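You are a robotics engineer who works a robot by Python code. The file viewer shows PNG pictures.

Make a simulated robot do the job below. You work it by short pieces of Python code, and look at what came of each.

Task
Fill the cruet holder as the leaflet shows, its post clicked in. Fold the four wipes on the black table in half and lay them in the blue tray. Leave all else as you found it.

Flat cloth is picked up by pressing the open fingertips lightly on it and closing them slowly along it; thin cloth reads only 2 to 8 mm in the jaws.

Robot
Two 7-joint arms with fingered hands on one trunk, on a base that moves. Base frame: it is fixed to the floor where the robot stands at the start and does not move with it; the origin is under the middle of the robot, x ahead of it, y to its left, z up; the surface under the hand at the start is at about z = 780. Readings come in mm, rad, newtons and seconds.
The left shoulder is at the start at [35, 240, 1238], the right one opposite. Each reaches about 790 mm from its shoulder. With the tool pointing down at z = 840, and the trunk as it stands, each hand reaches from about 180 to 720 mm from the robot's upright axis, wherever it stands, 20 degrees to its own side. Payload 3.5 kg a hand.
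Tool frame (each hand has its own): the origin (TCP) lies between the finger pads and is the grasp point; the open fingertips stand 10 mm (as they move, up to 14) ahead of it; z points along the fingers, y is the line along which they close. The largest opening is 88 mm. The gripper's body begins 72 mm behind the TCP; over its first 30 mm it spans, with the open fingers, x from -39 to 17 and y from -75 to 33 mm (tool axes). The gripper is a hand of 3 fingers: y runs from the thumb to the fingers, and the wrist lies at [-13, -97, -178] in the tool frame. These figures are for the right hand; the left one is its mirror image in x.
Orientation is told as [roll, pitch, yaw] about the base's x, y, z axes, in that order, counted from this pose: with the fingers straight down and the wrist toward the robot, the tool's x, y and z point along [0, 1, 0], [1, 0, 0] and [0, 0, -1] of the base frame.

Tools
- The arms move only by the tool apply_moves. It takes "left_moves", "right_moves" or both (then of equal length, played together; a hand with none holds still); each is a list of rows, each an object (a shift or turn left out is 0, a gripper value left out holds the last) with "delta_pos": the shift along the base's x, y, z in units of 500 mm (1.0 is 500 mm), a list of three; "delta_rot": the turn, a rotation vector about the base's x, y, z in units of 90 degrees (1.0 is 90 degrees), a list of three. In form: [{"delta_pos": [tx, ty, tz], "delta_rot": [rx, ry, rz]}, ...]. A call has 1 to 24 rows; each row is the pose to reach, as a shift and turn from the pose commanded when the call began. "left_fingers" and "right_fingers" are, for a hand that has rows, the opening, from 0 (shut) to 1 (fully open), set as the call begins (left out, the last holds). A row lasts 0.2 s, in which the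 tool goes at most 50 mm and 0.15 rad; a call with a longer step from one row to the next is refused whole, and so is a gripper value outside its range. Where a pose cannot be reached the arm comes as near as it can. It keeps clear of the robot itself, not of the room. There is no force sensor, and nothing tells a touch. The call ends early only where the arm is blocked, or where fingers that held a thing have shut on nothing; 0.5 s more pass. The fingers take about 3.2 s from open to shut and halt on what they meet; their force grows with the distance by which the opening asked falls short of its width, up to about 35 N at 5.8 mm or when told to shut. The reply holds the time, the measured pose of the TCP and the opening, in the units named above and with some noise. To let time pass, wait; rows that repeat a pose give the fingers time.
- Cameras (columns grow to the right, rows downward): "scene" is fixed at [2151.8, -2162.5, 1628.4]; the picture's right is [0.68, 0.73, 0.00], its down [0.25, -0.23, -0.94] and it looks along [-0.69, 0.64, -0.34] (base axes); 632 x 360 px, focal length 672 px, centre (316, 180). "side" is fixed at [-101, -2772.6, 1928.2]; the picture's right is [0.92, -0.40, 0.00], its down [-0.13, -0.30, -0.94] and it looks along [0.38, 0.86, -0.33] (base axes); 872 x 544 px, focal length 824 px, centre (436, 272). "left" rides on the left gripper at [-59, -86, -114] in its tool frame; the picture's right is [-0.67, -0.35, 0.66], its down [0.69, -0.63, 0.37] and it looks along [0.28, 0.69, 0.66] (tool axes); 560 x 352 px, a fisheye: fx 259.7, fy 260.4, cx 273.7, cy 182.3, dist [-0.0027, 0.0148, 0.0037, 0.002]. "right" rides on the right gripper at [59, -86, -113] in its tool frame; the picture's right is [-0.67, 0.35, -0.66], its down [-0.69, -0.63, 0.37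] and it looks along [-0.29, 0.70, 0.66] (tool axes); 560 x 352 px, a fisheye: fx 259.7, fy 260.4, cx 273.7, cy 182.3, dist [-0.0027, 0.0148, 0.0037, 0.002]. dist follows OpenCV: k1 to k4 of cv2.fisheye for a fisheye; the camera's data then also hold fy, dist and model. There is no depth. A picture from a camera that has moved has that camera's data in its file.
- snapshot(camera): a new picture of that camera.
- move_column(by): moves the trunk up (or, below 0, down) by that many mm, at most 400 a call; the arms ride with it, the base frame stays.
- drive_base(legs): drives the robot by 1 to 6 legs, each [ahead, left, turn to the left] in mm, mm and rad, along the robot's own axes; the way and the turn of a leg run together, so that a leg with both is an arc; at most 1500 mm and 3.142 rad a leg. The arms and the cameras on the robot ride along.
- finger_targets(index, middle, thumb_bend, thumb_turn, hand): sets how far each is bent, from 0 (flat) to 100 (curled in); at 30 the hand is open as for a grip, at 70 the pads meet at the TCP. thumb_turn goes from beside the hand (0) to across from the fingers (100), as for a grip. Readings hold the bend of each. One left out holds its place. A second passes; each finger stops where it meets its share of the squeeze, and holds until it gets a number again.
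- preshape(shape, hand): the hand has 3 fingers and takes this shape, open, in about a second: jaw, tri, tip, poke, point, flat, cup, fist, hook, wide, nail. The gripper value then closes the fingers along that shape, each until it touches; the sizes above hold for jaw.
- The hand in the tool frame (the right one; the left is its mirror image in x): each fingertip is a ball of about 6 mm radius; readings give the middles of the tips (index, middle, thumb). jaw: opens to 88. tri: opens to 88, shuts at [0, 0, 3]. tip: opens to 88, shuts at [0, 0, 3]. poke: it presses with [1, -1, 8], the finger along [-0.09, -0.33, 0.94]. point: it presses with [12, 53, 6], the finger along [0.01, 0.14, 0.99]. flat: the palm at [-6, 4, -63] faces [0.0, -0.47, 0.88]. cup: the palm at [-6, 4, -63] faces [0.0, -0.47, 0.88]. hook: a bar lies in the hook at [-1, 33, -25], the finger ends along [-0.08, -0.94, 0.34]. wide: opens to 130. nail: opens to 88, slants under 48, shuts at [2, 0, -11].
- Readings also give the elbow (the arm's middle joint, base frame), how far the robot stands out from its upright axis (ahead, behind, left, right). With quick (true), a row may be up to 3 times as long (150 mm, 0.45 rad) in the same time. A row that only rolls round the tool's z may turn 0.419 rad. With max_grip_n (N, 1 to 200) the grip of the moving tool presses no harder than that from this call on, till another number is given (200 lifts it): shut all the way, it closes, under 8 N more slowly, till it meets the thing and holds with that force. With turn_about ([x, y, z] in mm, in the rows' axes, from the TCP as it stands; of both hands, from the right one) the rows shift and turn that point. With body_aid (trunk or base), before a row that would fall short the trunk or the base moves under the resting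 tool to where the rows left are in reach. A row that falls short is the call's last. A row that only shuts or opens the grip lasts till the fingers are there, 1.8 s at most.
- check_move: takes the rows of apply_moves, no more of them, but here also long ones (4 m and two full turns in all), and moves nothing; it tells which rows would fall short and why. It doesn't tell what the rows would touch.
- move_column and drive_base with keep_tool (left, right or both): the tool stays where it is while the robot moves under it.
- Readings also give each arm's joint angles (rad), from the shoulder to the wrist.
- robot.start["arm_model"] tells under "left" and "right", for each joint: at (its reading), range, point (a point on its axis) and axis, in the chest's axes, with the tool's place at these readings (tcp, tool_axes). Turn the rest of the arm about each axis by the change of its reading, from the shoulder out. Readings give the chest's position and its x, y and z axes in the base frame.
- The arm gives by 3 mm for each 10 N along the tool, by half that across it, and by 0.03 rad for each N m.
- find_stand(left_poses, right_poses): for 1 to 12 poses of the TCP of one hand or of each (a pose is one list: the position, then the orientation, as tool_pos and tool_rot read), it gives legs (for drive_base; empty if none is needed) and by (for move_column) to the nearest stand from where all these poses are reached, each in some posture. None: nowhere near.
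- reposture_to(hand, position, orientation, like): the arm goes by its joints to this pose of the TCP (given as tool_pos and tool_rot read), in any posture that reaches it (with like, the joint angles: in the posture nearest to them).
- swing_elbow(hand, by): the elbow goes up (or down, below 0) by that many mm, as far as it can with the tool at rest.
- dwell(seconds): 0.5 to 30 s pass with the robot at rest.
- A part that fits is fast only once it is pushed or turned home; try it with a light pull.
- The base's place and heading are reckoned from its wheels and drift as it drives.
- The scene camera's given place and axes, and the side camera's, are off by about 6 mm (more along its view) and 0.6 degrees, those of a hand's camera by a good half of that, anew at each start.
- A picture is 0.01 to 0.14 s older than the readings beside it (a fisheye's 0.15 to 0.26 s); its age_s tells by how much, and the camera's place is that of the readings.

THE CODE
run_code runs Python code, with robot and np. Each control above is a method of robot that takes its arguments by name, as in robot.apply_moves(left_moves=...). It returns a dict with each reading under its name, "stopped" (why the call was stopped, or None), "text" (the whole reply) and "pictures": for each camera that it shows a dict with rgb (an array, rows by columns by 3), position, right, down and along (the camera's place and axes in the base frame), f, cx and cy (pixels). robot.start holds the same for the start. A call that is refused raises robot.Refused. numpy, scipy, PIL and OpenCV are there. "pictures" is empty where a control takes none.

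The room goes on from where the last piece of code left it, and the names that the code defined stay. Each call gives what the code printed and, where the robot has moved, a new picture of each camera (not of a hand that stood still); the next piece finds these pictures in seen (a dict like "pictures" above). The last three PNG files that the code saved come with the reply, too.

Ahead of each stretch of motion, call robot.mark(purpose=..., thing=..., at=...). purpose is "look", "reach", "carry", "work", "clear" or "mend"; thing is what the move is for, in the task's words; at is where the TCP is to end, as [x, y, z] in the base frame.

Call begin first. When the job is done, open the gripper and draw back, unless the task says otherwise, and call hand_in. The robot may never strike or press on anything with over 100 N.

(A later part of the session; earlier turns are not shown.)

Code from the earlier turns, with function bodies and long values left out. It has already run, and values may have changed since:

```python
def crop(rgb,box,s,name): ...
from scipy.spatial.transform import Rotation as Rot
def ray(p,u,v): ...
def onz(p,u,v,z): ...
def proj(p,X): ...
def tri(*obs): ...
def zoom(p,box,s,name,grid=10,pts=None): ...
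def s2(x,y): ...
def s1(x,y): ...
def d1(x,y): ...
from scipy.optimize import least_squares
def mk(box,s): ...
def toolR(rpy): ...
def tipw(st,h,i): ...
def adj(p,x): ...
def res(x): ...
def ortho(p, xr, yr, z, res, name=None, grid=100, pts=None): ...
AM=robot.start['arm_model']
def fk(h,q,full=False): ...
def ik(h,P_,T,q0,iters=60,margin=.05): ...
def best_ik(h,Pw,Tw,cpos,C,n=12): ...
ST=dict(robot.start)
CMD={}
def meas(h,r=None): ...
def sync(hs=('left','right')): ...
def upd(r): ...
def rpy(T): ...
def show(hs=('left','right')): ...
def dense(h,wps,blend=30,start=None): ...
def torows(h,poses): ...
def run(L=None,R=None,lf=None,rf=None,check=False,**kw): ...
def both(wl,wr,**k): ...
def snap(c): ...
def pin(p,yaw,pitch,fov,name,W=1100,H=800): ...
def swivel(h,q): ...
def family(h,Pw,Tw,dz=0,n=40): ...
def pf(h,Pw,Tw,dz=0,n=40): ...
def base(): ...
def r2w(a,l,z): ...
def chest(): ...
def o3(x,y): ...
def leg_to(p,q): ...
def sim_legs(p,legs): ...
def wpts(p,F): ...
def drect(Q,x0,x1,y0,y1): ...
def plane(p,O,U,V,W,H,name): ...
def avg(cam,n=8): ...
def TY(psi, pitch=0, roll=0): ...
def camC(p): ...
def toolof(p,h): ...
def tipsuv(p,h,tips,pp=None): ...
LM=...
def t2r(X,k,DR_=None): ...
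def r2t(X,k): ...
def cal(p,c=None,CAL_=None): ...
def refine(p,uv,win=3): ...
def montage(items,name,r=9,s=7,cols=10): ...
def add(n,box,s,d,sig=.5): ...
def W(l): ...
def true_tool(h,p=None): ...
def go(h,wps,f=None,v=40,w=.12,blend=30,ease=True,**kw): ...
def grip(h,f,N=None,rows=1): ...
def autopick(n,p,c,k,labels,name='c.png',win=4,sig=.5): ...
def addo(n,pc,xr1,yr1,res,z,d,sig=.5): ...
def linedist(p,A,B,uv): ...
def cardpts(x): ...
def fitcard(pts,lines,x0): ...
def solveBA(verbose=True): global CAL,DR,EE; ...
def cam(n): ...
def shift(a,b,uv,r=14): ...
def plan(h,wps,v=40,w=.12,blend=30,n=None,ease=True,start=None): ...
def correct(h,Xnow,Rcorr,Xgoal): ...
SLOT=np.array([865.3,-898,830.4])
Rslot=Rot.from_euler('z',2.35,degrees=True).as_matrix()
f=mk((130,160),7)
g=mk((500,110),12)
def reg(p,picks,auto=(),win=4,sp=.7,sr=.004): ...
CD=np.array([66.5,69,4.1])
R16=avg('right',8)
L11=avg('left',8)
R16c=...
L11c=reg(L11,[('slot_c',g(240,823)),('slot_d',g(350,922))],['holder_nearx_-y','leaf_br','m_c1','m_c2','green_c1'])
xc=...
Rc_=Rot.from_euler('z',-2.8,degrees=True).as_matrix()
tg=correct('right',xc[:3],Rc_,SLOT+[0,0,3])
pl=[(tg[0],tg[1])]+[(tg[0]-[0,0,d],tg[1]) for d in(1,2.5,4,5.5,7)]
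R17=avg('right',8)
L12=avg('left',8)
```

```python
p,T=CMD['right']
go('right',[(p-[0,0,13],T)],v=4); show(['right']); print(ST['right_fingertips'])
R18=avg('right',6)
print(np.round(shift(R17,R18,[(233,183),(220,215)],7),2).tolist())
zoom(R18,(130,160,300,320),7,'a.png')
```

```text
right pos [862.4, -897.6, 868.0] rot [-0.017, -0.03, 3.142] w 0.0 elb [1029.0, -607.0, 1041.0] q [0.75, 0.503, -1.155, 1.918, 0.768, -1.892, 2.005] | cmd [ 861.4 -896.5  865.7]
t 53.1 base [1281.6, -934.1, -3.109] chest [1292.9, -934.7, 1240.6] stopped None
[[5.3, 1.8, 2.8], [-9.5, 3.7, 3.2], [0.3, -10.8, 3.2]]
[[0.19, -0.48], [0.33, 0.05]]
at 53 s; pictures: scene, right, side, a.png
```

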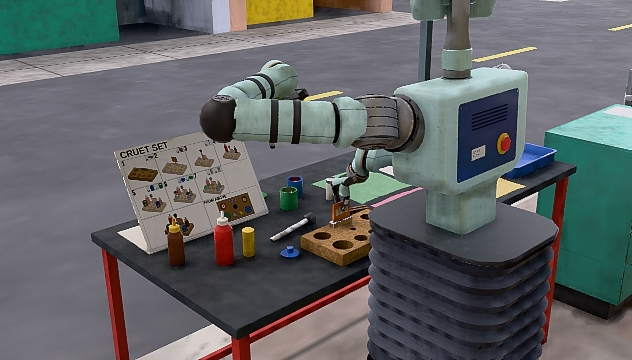

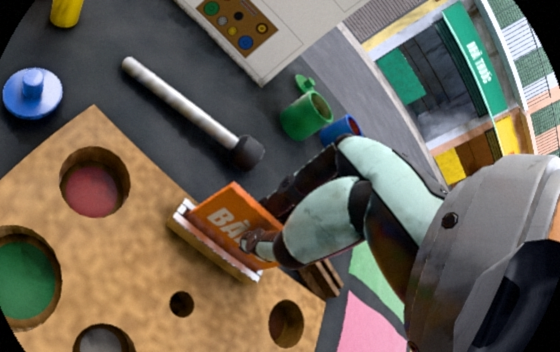

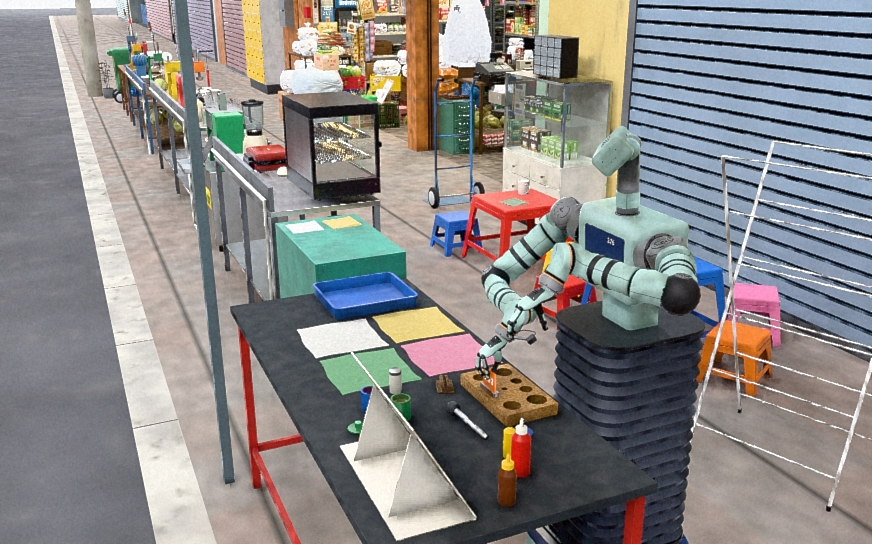

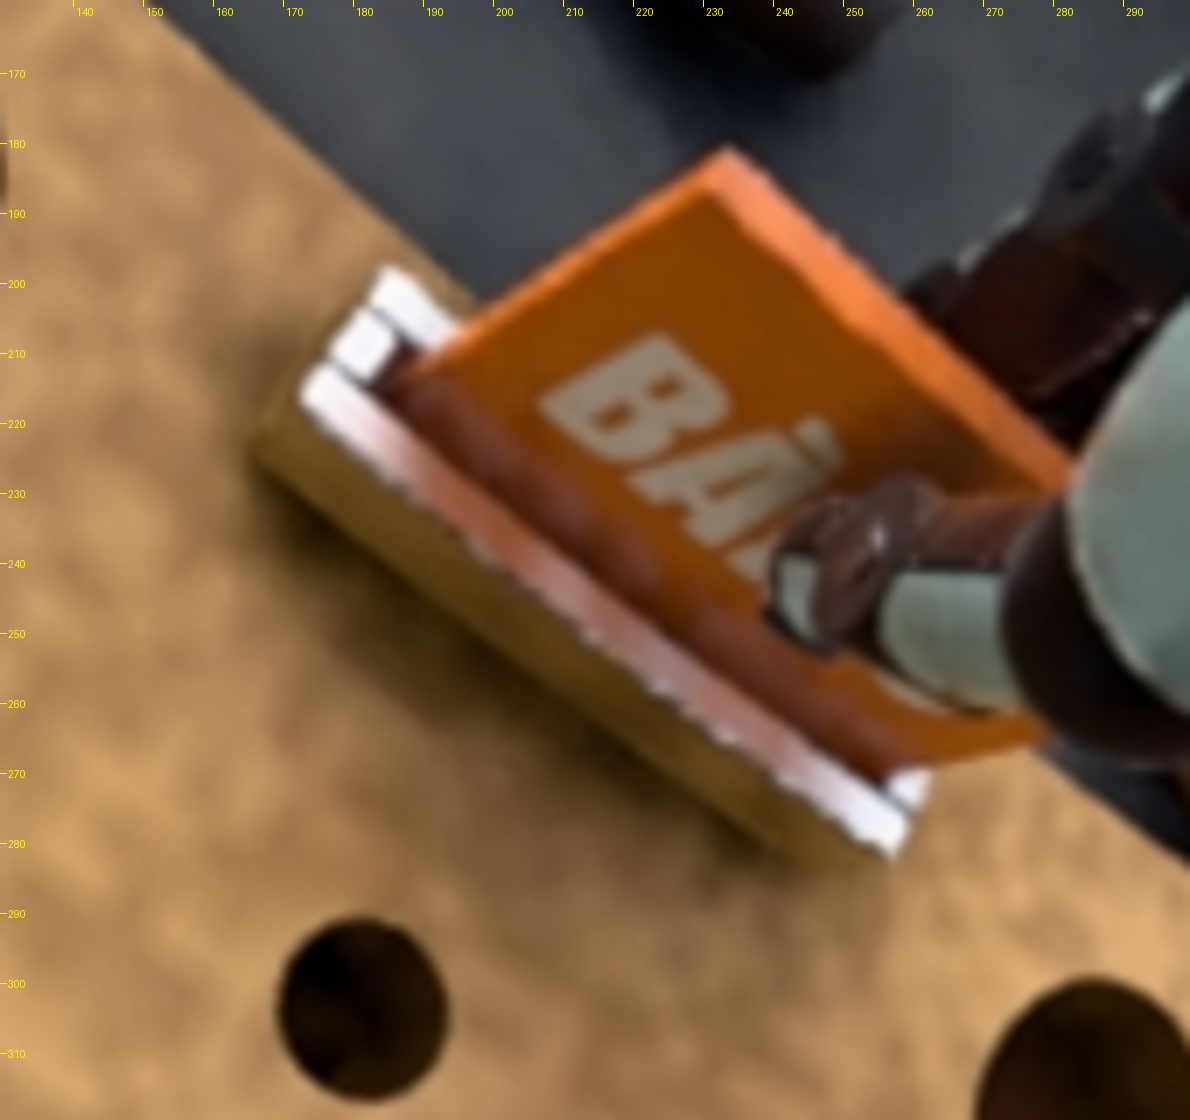

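```python
def linedist3(p,uv,A,u):
    o,d=ray(p,*uv); n=np.cross(d,u); n/=np.linalg.norm(n); return (A-o)@n
def fitrod(edges,A0,B0,r0,prior=None):
    # axis through A (y fixed) and B (y fixed)
    def un(x): return np.array([x[0],A0[1],x[1]]),np.array([x[2],B0[1],x[3]])
    def res(x):
        A,B=un(x);u=(B-A)/np.linalg.norm(B-A)
        return [abs(linedist3(p,uv,A,u))-x[4] for p,uv in edges]+(prior(A,B,x[4]) if prior else [])
    s=least_squares(res,[A0[0],A0[2],B0[0],B0[2],r0]); print('res',s.fun); return (*un(s.x),s.x[4])
a=mk((330,10),6);b=mk((0,0),4.5);c=mk((0,10),6)
L6c=cam('L6');R11c=cam('R11');R7c=cam('R7')
edges=[(L6c,a(*q)) for q in((562,1160),(610,1185),(690,992),(738,1010),(828,790),(873,812))]+[(R11c,b(*q)) for q in((620,342),(585,396),(1035,680),(1000,719))]+[(R7c,c(*q)) for q in((240,917),(220,990),(10,832),(5,907))]
A,B,rr=fitrod(edges,np.array([768,-1070,786.]),np.array([748,-930,795.]),7); print(A,B,rr)
u=(B-A)/np.linalg.norm(B-A)
def along(p,uv,A,u):
    o,d=ray(p,*uv); M=np.array([u,-d]).T; return np.linalg.lstsq(M,o-A,rcond=None)[0][0]
print('tip',along(L6c,a(567,1200),A,u),along(R11c,b(580,352),A,u),'knob base',along(L6c,a(857,782),A,u),along(R7c,c(240,955),A,u),'knob top',along(L6c,a(915,705),A,u),along(R7c,c(412,965),A,u))
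print('knob r',[abs(linedist3(p,uv,A,u)) for p,uv in((L6c,a(833,715)),(L6c,a(937,790)),(R7c,c(340,884)),(R11c,mk((100,130),5)(740,103)))])
print(np.degrees(np.arctan2(u[0],u[1])),np.degrees(np.arcsin(u[2])))
```

```text
res [ 0.2  0.7 -0.3  0.2 -0.3  0.5  0.6  0.8 -0.6 -0.5 -0.4  0.1  0.8 -1.8]
[  769.3 -1070.    789.9] [ 746.2 -930.   794.5] 7.314259783411792
tip -7.308031062736456 -7.841386043428446 knob base 144.3654315594107 137.91627133059492 knob top 175.98633788727662 173.4276531331724
knob r [np.float64(17.861700924837134), np.float64(20.419833845332743), np.float64(18.844408495588617), np.float64(20.47570838389056)]
-9.345187395265516 1.823557603359163
at 53 s; pictures: none, as the robot has not moved
```

```python
TIP0=np.array([770.3,-1077,785.6]); u=np.array([746.2,-930,795.5])-TIP0; u/=np.linalg.norm(u)
G=TIP0+122*u; print(G)
xt=-u; zt_=np.array([0,0,-1.]); zt_=zt_-xt*(xt@zt_); zt_/=np.linalg.norm(zt_); TG=np.array([xt,np.cross(zt_,xt),zt_]).T; print(rpy(TG),rpy(TY(.129,0,-.067)))
HP=W('h_post')
cp,CC=chest()
def pfw(h,Pw,Tw,n=30,dz=0):
    cp,CC=chest(); cp=cp+[0,0,dz]; out=best_ik(h,Pw,Tw,cp,CC,n); rg=np.array(AM[h]['range']); last=-999; print(h,np.round(Pw),len(out))
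    for s,q in sorted([(round(swivel(h,q)),q) for q in out],key=lambda t:t[0]):
        if q[5]<0.3 and abs(s-last)>14 and s>-20:
            last=s; print('   ',s,round(float(np.minimum(q-rg[:,0],rg[:,1]-q).min()),2),np.round(q,2).tolist(),(cp+CC@fk(h,q,True)[2][3]).round(0))
pfw('left',HP+[0,0,125],TY(0,0,-np.pi/2))
pfw('left',HP+[0,0,95],TY(-.25,0,-np.pi/2))
pfw('right',[870,-740,960],TY(1.2))
pfw('right',HP+[0,0,165],TY(1.2))
robot.mark(purpose='clear',thing='the table card',at=[862,-896,930])
grip('right',.25); show(['right'])
```

```text
[ 750.6 -956.9  793.7]
[-0.1  0.  -3. ] [-0.1  0.  -3. ]
left [ 915. -896.  940.] 21
    24 0.71 [0.06, 0.32, -0.7, 1.8, 1.71, -0.2, 0.21] [ 1237. -1256.   948.]
    71 0.61 [0.59, 0.66, -1.38, 1.82, -1.28, -0.6, -2.4] [ 1098. -1328.  1028.]
    95 0.69 [0.93, 0.66, -1.77, 1.82, -1.02, -1.0, -2.17] [ 1027. -1311.  1085.]
    148 0.07 [1.49, 0.27, -2.49, 1.8, -0.31, -1.84, -1.5] [  946. -1171.  1187.]
left [ 915. -896.  910.] 17
    -15 0.22 [-0.02, -0.18, -0.12, 1.56, 1.76, -1.24, 0.28] [ 1253. -1121.   942.]
    27 0.69 [0.15, 0.29, -0.62, 1.58, 2.16, -0.62, -0.01] [ 1207. -1247.   949.]
    63 0.09 [0.47, 0.57, -1.13, 1.59, -2.78, -0.36, -1.13] [ 1123. -1311.  1002.]
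    86 0.92 [0.75, 0.64, -1.51, 1.59, -1.9, -0.59, -1.66] [ 1061. -1317.  1050.]
    110 0.65 [1.04, 0.6, -1.92, 1.59, -1.41, -0.94, -1.71] [ 1005. -1290.  1102.]
right [ 870 -740  960] 19
    -1 0.05 [0.38, 0.08, 0.28, 1.99, 1.98, -2.81, 0.3] [1117. -679.  965.]
    22 0.53 [0.33, 0.4, 0.05, 1.99, 1.82, -2.24, 0.08] [1126. -591.  982.]
    69 0.52 [0.48, 1.04, -0.5, 1.99, 1.8, -1.34, -0.11] [1109. -460. 1108.]
    136 0.05 [1.85, 1.22, -2.36, 2.01, 2.81, -0.2, -1.27] [1019. -506. 1354.]
right [ 915. -896.  980.] 14
    -16 0.05 [0.32, -0.32, -0.04, 2.14, 1.54, -2.81, 0.4] [1154. -803.  971.]
    64 0.35 [0.76, 0.77, -0.82, 2.16, 1.46, -1.43, 0.5] [1030. -538. 1090.]
    82 0.34 [1.02, 0.93, -1.13, 2.17, 1.41, -1.11, 0.55] [1002. -521. 1163.]
    99 0.33 [1.32, 1.0, -1.48, 2.18, 1.31, -0.82, 0.63] [ 982. -528. 1236.]
    152 0.13 [2.13, 0.68, -2.44, 2.16, 2.58, 0.28, -0.76] [ 965. -665. 1410.]
right pos [862.2, -897.4, 866.4] rot [-0.017, -0.028, 3.14] w 20.9 elb [1029.0, -607.0, 1041.0] q [0.75, 0.503, -1.157, 1.916, 0.764, -1.888, 2.004] | cmd [ 861.4 -896.5  865.7]
t 54.6 base [1281.6, -934.1, -3.109] chest [1292.2, -934.6, 1240.5] stopped None
at 55 s; pictures: scene, right, side
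```

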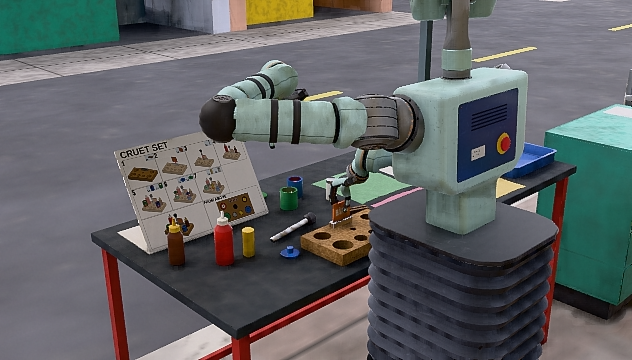

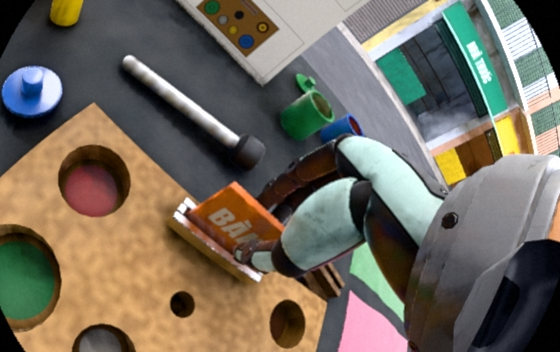

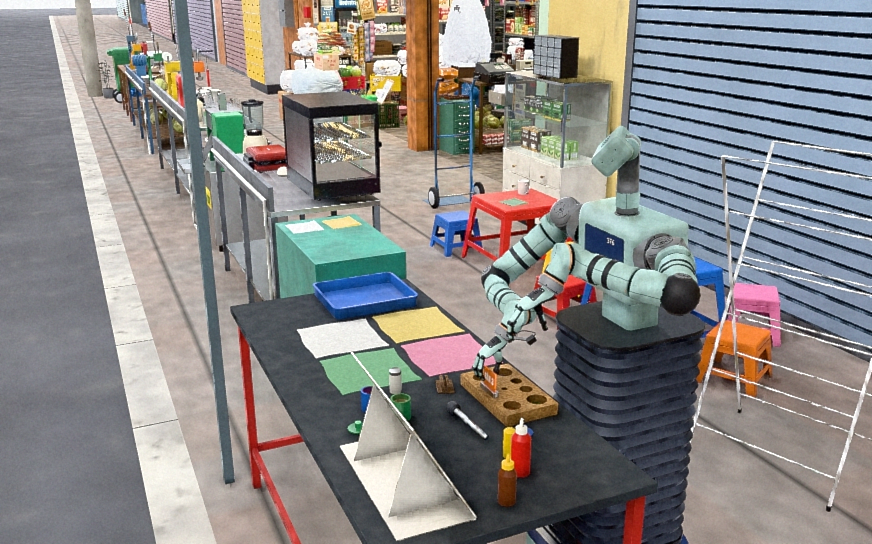

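```python
p,T=CMD['right']
PR=plan('right',[(p+[0,0,55],T),([880,-725,955],TY(1.2))],v=35,blend=25)
PL=plan('left',[(G+[0,0,95],TG)],n=len(PR)+2)
run(L=PL,R=PR,check=True)
robot.mark(purpose='reach',thing='the post',at=(G+[0,0,95]).tolist())
run(L=PL,R=PR,lf=.4); show()
L13=avg('left',8);R19=avg('right',8)
L13c=cal(L13);R19c=cal(R19)
zoom(L13,(200,60,560,352),4,'a.png',grid=20,pts=proj(L13c,[TIP0+t*u for t in(0,50,100,122,149,182)]))
zoom(R19,(0,0,400,260),3.5,'b.png',grid=20,pts=proj(R19c,[W(l) for l in LM if l[:2]=='h_']))
```

```text
every row is in reach
left fingertips at the last pose, as now bent (base frame): [[702.0, -961.0, 887.0], [703.0, -975.0, 885.0], [800.0, -950.0, 888.0]]
right fingertips at the last pose, as now bent (base frame): [[880.0, -744.0, 953.0], [867.0, -739.0, 953.0], [887.0, -709.0, 953.0]]
left pos [751.2, -958.2, 888.2] rot [-0.065, -0.004, -2.981] w 34.7 elb [977.0, -1223.0, 1115.0] q [1.108, 0.408, -1.262, 1.459, 0.929, -1.546, 1.984] | cmd [ 750.6 -956.9  888.7]
right pos [880.6, -726.1, 955.7] rot [0.0, -0.007, -1.911] w 21.2 elb [1095.0, -430.0, 1212.0] q [0.815, 1.365, -1.045, 2.056, 1.852, -0.834, -0.26] | cmd [ 880. -725.  955.]
t 59.7 base [1281.6, -934.1, -3.109] chest [1291.8, -932.4, 1240.2] stopped None
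at 60 s; pictures: scene, right, left, side, a.png, b.png
```

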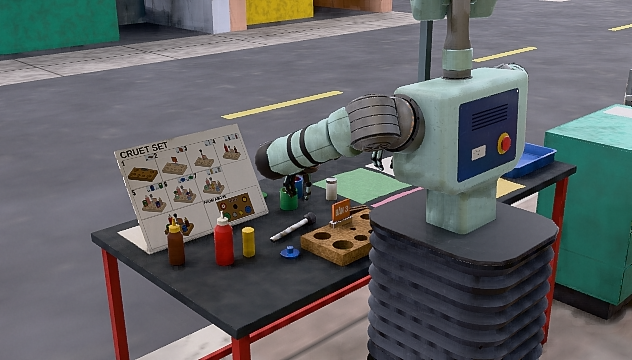

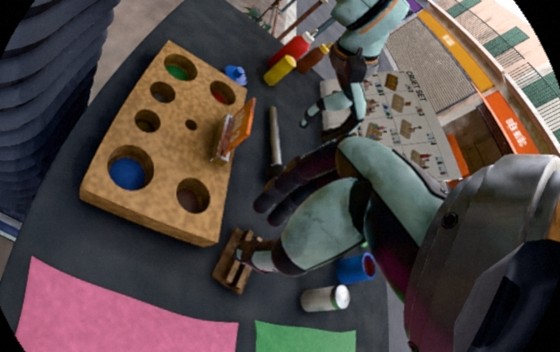

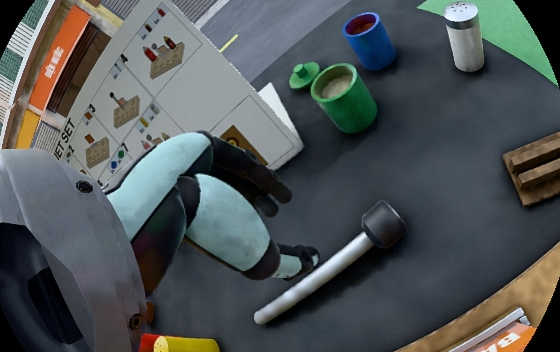

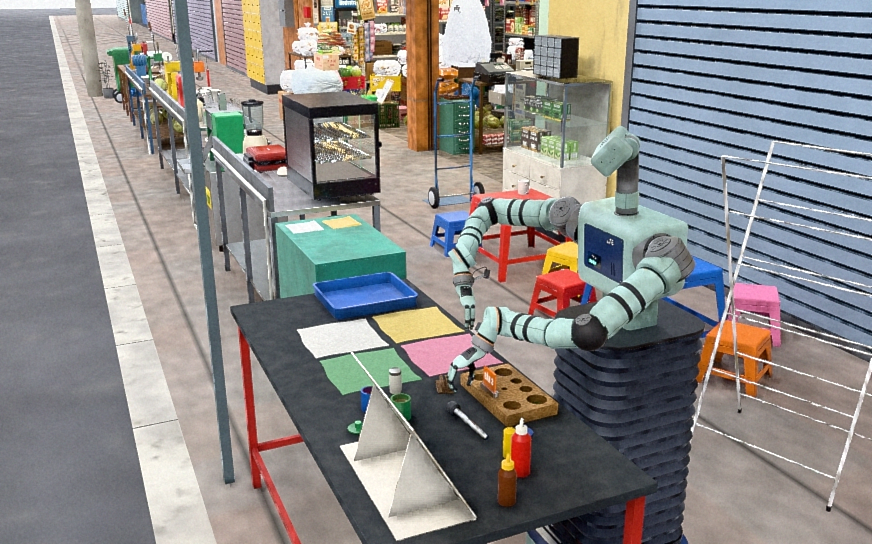

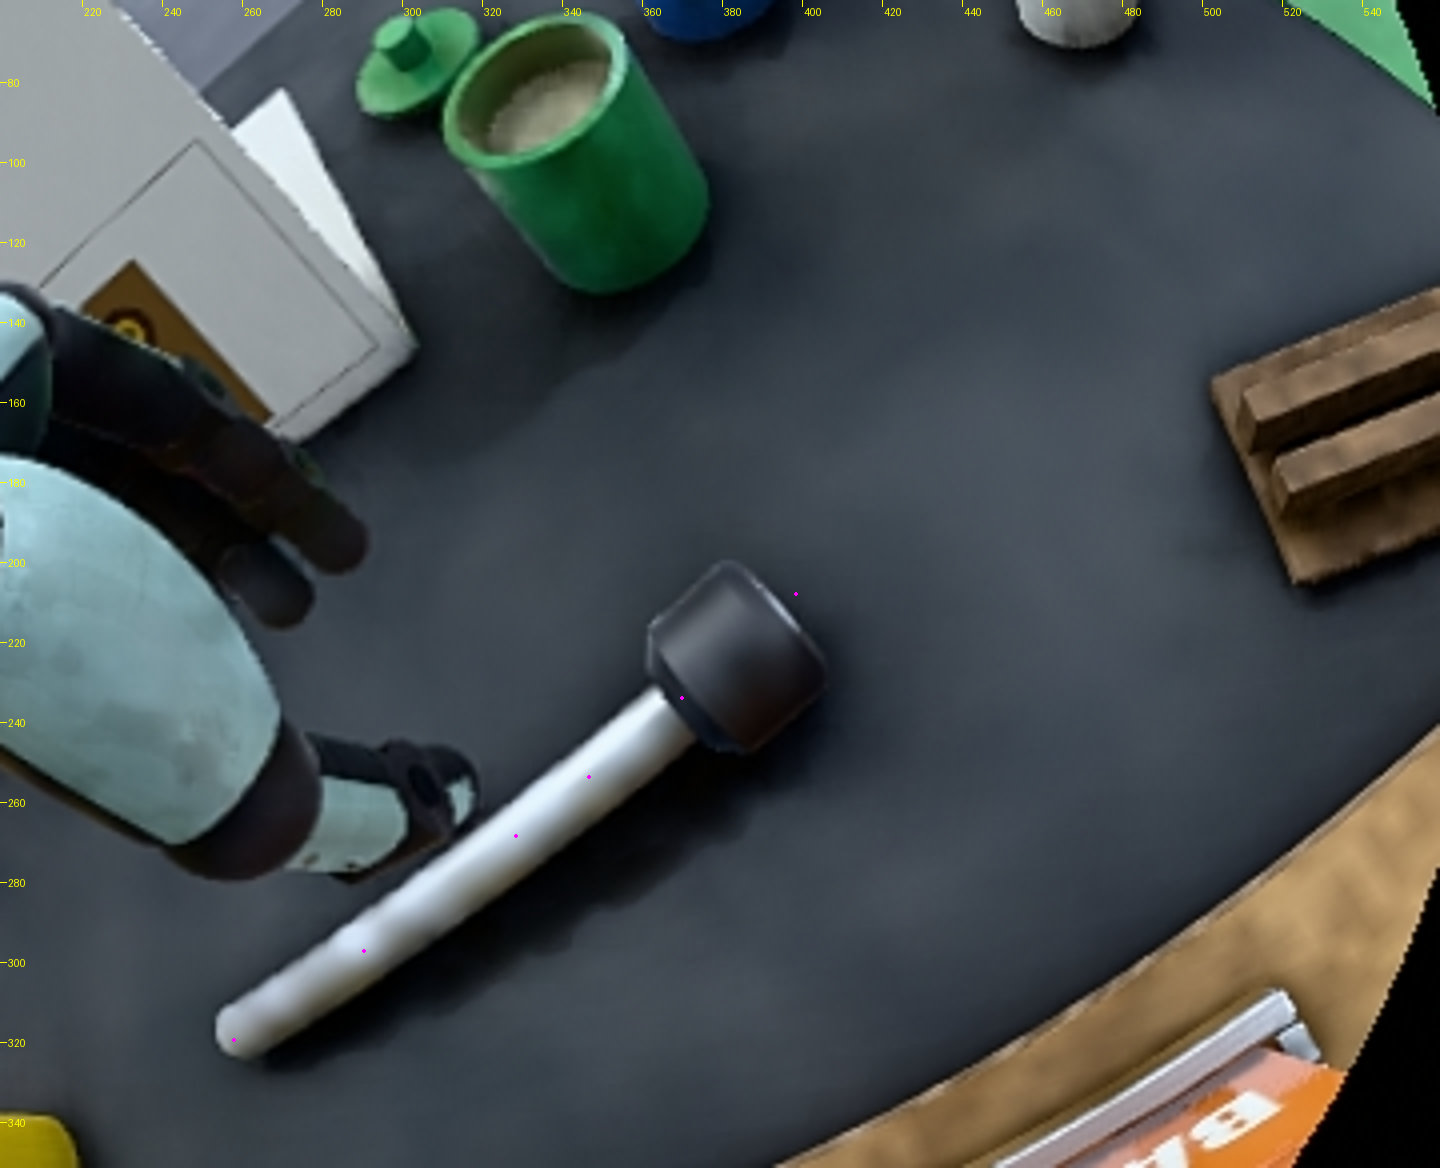

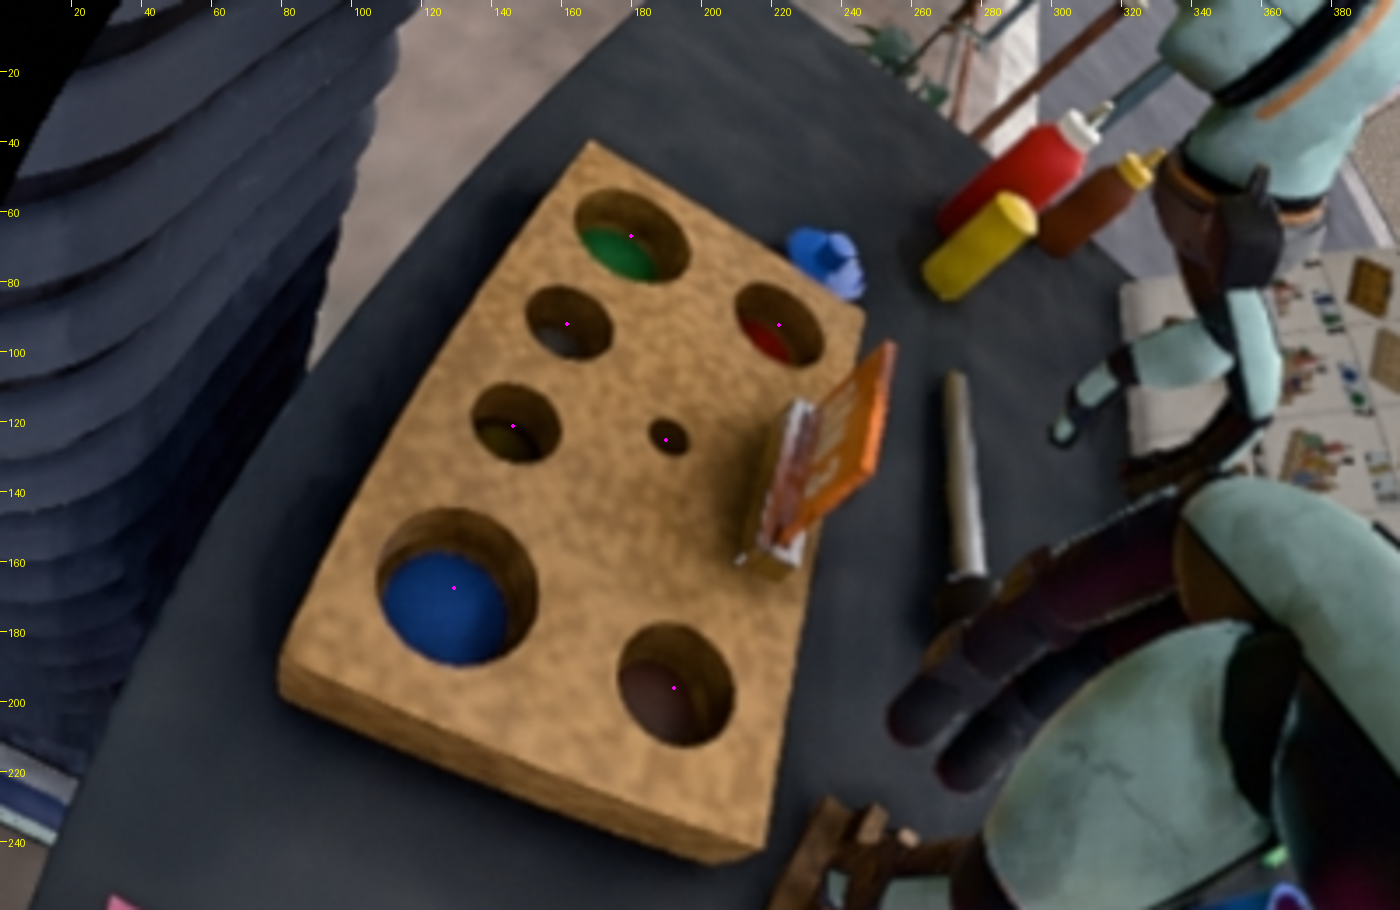

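```python
robot.mark(purpose='reach',thing='the post',at=(G+[0,0,1.3]).tolist())
go('left',[(G+[-.3,.5,1.3],TG)],v=30); show(['left'])
L14=avg('left',4)
grip('left',0,N=18); show(['left']); print(ST['left_fingertips'],ST['left_bend'])
L15=avg('left',4)
zoom(L14,(150,100,400,352),4,'a.png',grid=20);zoom(L15,(150,100,400,352),4,'b.png',grid=20)
```

```text
left pos [750.8, -958.1, 794.4] rot [-0.065, -0.004, -2.981] w 34.7 elb [995.0, -1194.0, 1079.0] q [1.019, 0.286, -1.367, 1.178, 0.721, -1.267, 1.932] | cmd [ 750.3 -956.4  795. ]
t 61.1 base [1281.6, -934.1, -3.109] chest [1291.9, -932.3, 1240.3] stopped None
left pos [750.7, -957.9, 794.4] rot [-0.065, -0.004, -2.981] w 6.7 elb [995.0, -1194.0, 1079.0] q [1.019, 0.286, -1.367, 1.178, 0.719, -1.267, 1.932] | cmd [ 750.3 -956.4  795. ]
t 63.6 base [1281.6, -934.1, -3.109] chest [1291.7, -932.2, 1240.3] stopped None
[[-3.2, 6.9, 2.6], [10.5, 6.8, 2.7], [-1.1, -11.4, 1.8]] [70.0, 69.0, 64.0, 100.0]
at 64 s; pictures: scene, left, side, a.png, b.png
```

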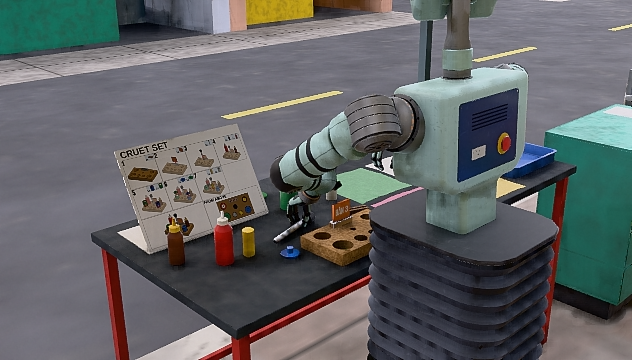

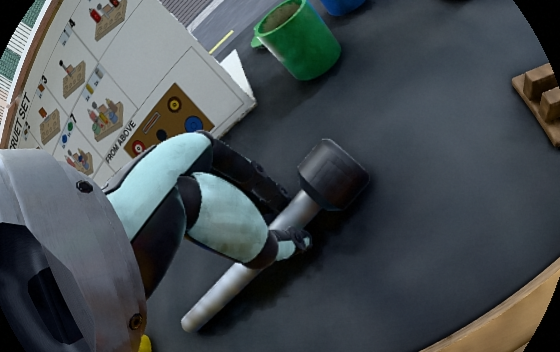

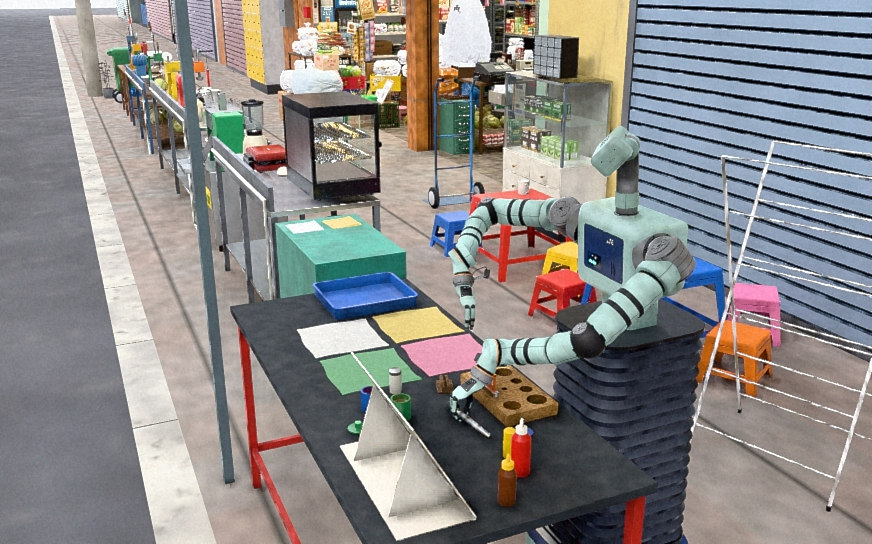

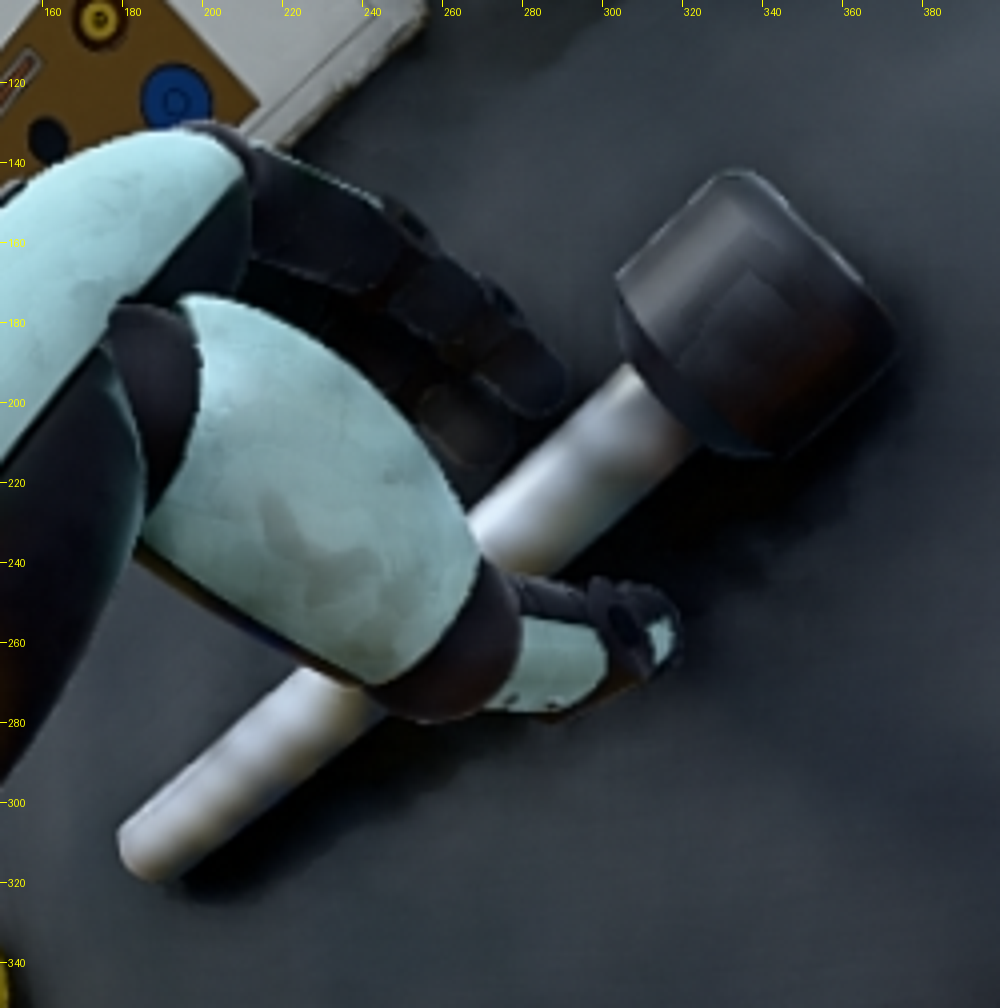

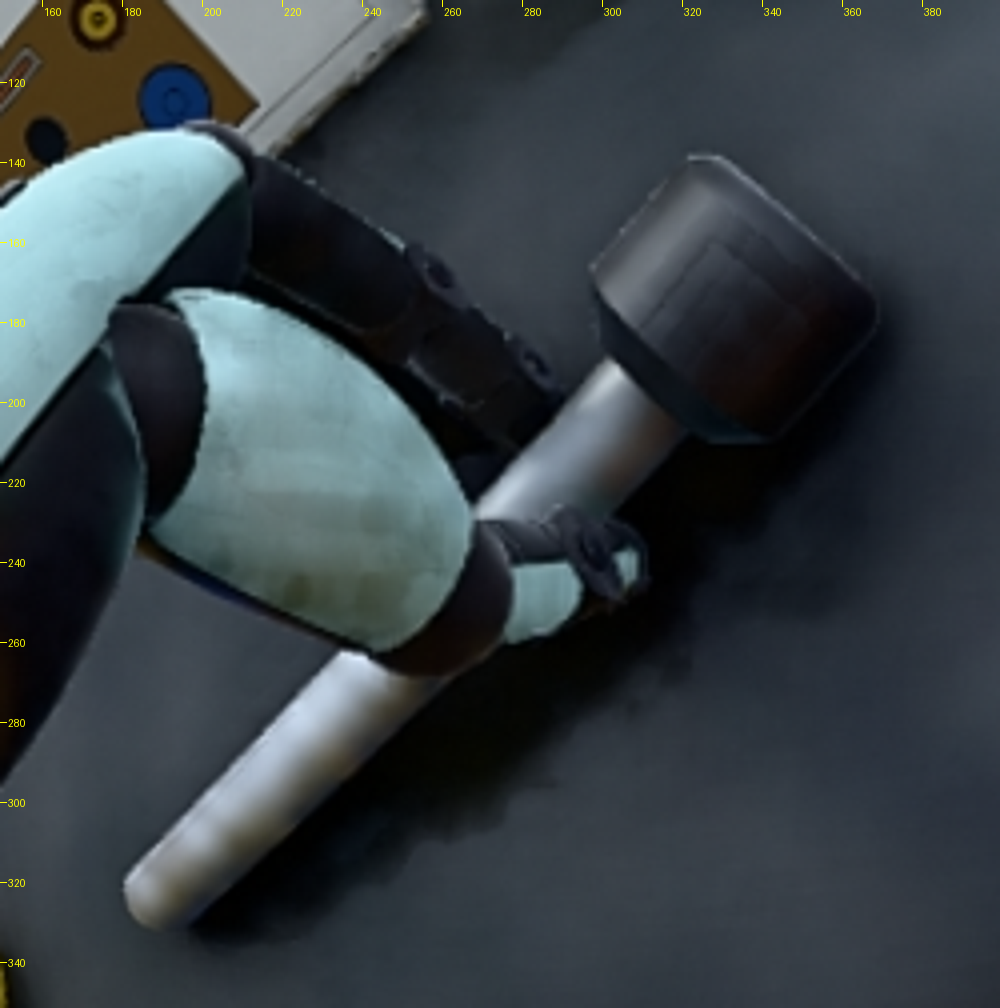

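```python
p,T=CMD['left']
for psi in(0,-.25):
    wp=[(p+[0,0,70],T),([865,-940,965],TY(psi/2,0,-.8)),(HP+[0,0,150],TY(psi,0,-np.pi/2)),(HP+[0,0,95],None)]
    run(L=plan('left',wp,v=30,w=.1),check=True)
robot.mark(purpose='carry',thing='the post',at=(HP+[0,0,95]).tolist())
go('left',[(p+[0,0,45],T)],v=14); show(['left']); print(ST['left_fingertips'],ST['left_bend'])
L16=avg('left',4); R20=avg('right',4)
zoom(L16,(150,100,400,352),4,'a.png',grid=20)
```

```text
every row is in reach
left fingertips at the last pose, as now bent (base frame): [[908.0, -895.0, 914.0], [908.0, -895.0, 900.0], [927.0, -895.0, 911.0]]
every row is in reach
left fingertips at the last pose, as now bent (base frame): [[909.0, -893.0, 914.0], [909.0, -893.0, 900.0], [928.0, -898.0, 911.0]]
left pos [750.4, -958.3, 840.1] rot [-0.066, -0.004, -2.981] w 6.9 elb [985.0, -1211.0, 1097.0] q [1.066, 0.356, -1.325, 1.332, 0.82, -1.405, 1.962] | cmd [ 750.3 -956.4  840. ]
t 65.1 base [1281.6, -934.1, -3.109] chest [1291.7, -932.3, 1240.5] stopped None
[[-3.2, 6.9, 2.6], [9.3, 7.4, 3.6], [0.5, -12.3, 2.2]] [70.0, 69.0, 64.0, 100.0]
at 65 s; pictures: scene, left, side, a.png
```

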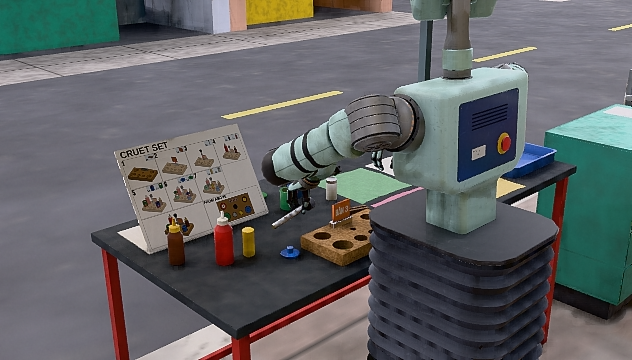

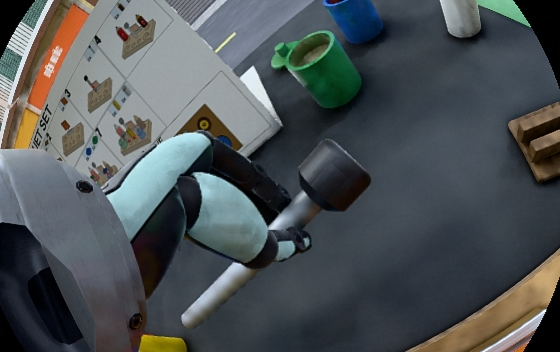

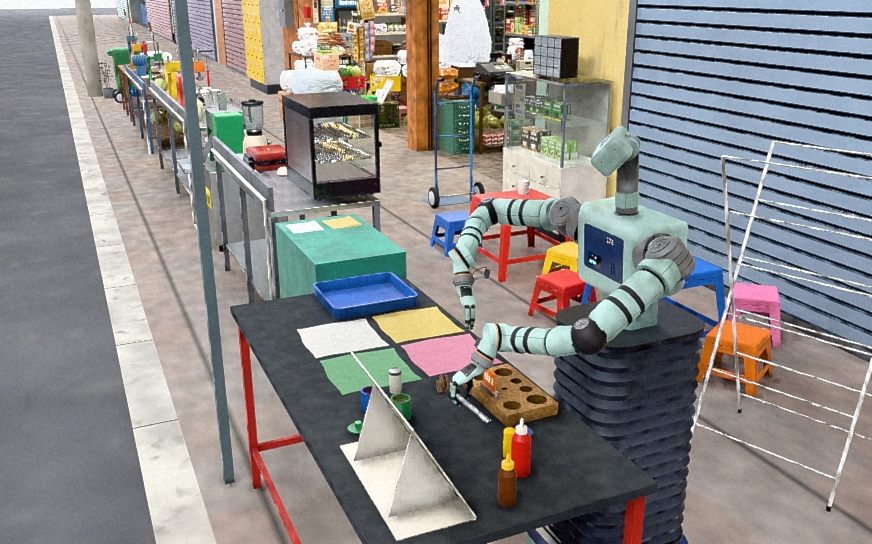

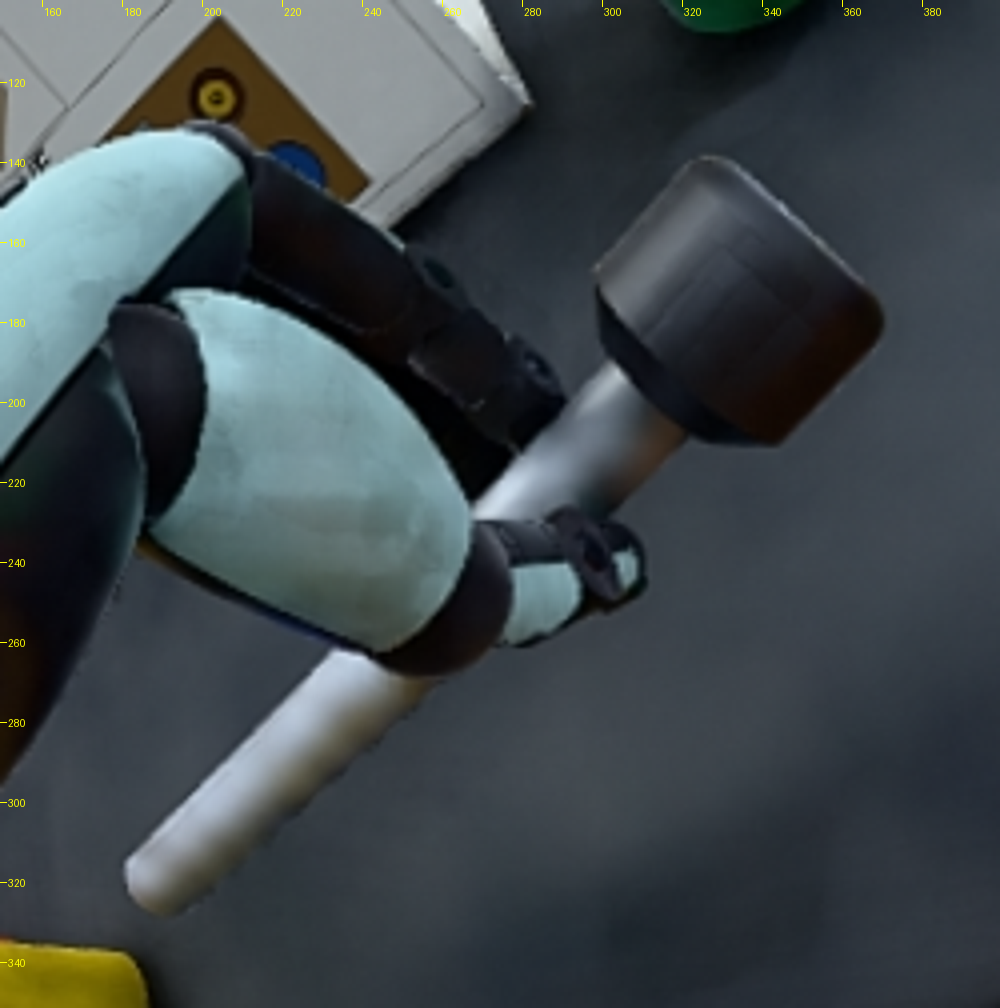

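```python
p,T=CMD['left']
wp=[(p+[0,0,40],T),([865,-940,968],TY(-.06,0,-.8)),(HP+[-4,0,152],TY(-.12,0,-np.pi/2))]
go('left',wp,v=30,w=.1); show(['left']); print(ST['left_fingertips'],ST['left_bend'])
L17=avg('left',8); R21=avg('right',8)
zoom(L17,(100,100,400,352),4.5,'a.png',grid=20)
zoom(R21,(130,0,330,170),7,'b.png',grid=10)
```

```text
left pos [911.4, -897.4, 967.5] rot [-1.573, 0.002, 3.053] w 7.4 elb [1160.1, -1316.0, 990.0] q [0.333, 0.576, -0.937, 1.866, 0.239, 0.04, 1.869] | cmd [ 911.  -896.1  966.9]
t 69.3 base [1281.6, -934.1, -3.109] chest [1292.5, -932.9, 1239.9] stopped None
[[-3.4, 7.6, 3.6], [9.6, 4.0, 2.0], [-3.6, -11.4, 1.6]] [69.0, 71.0, 64.0, 99.0]
at 69 s; pictures: scene, left, side, a.png, b.png
```

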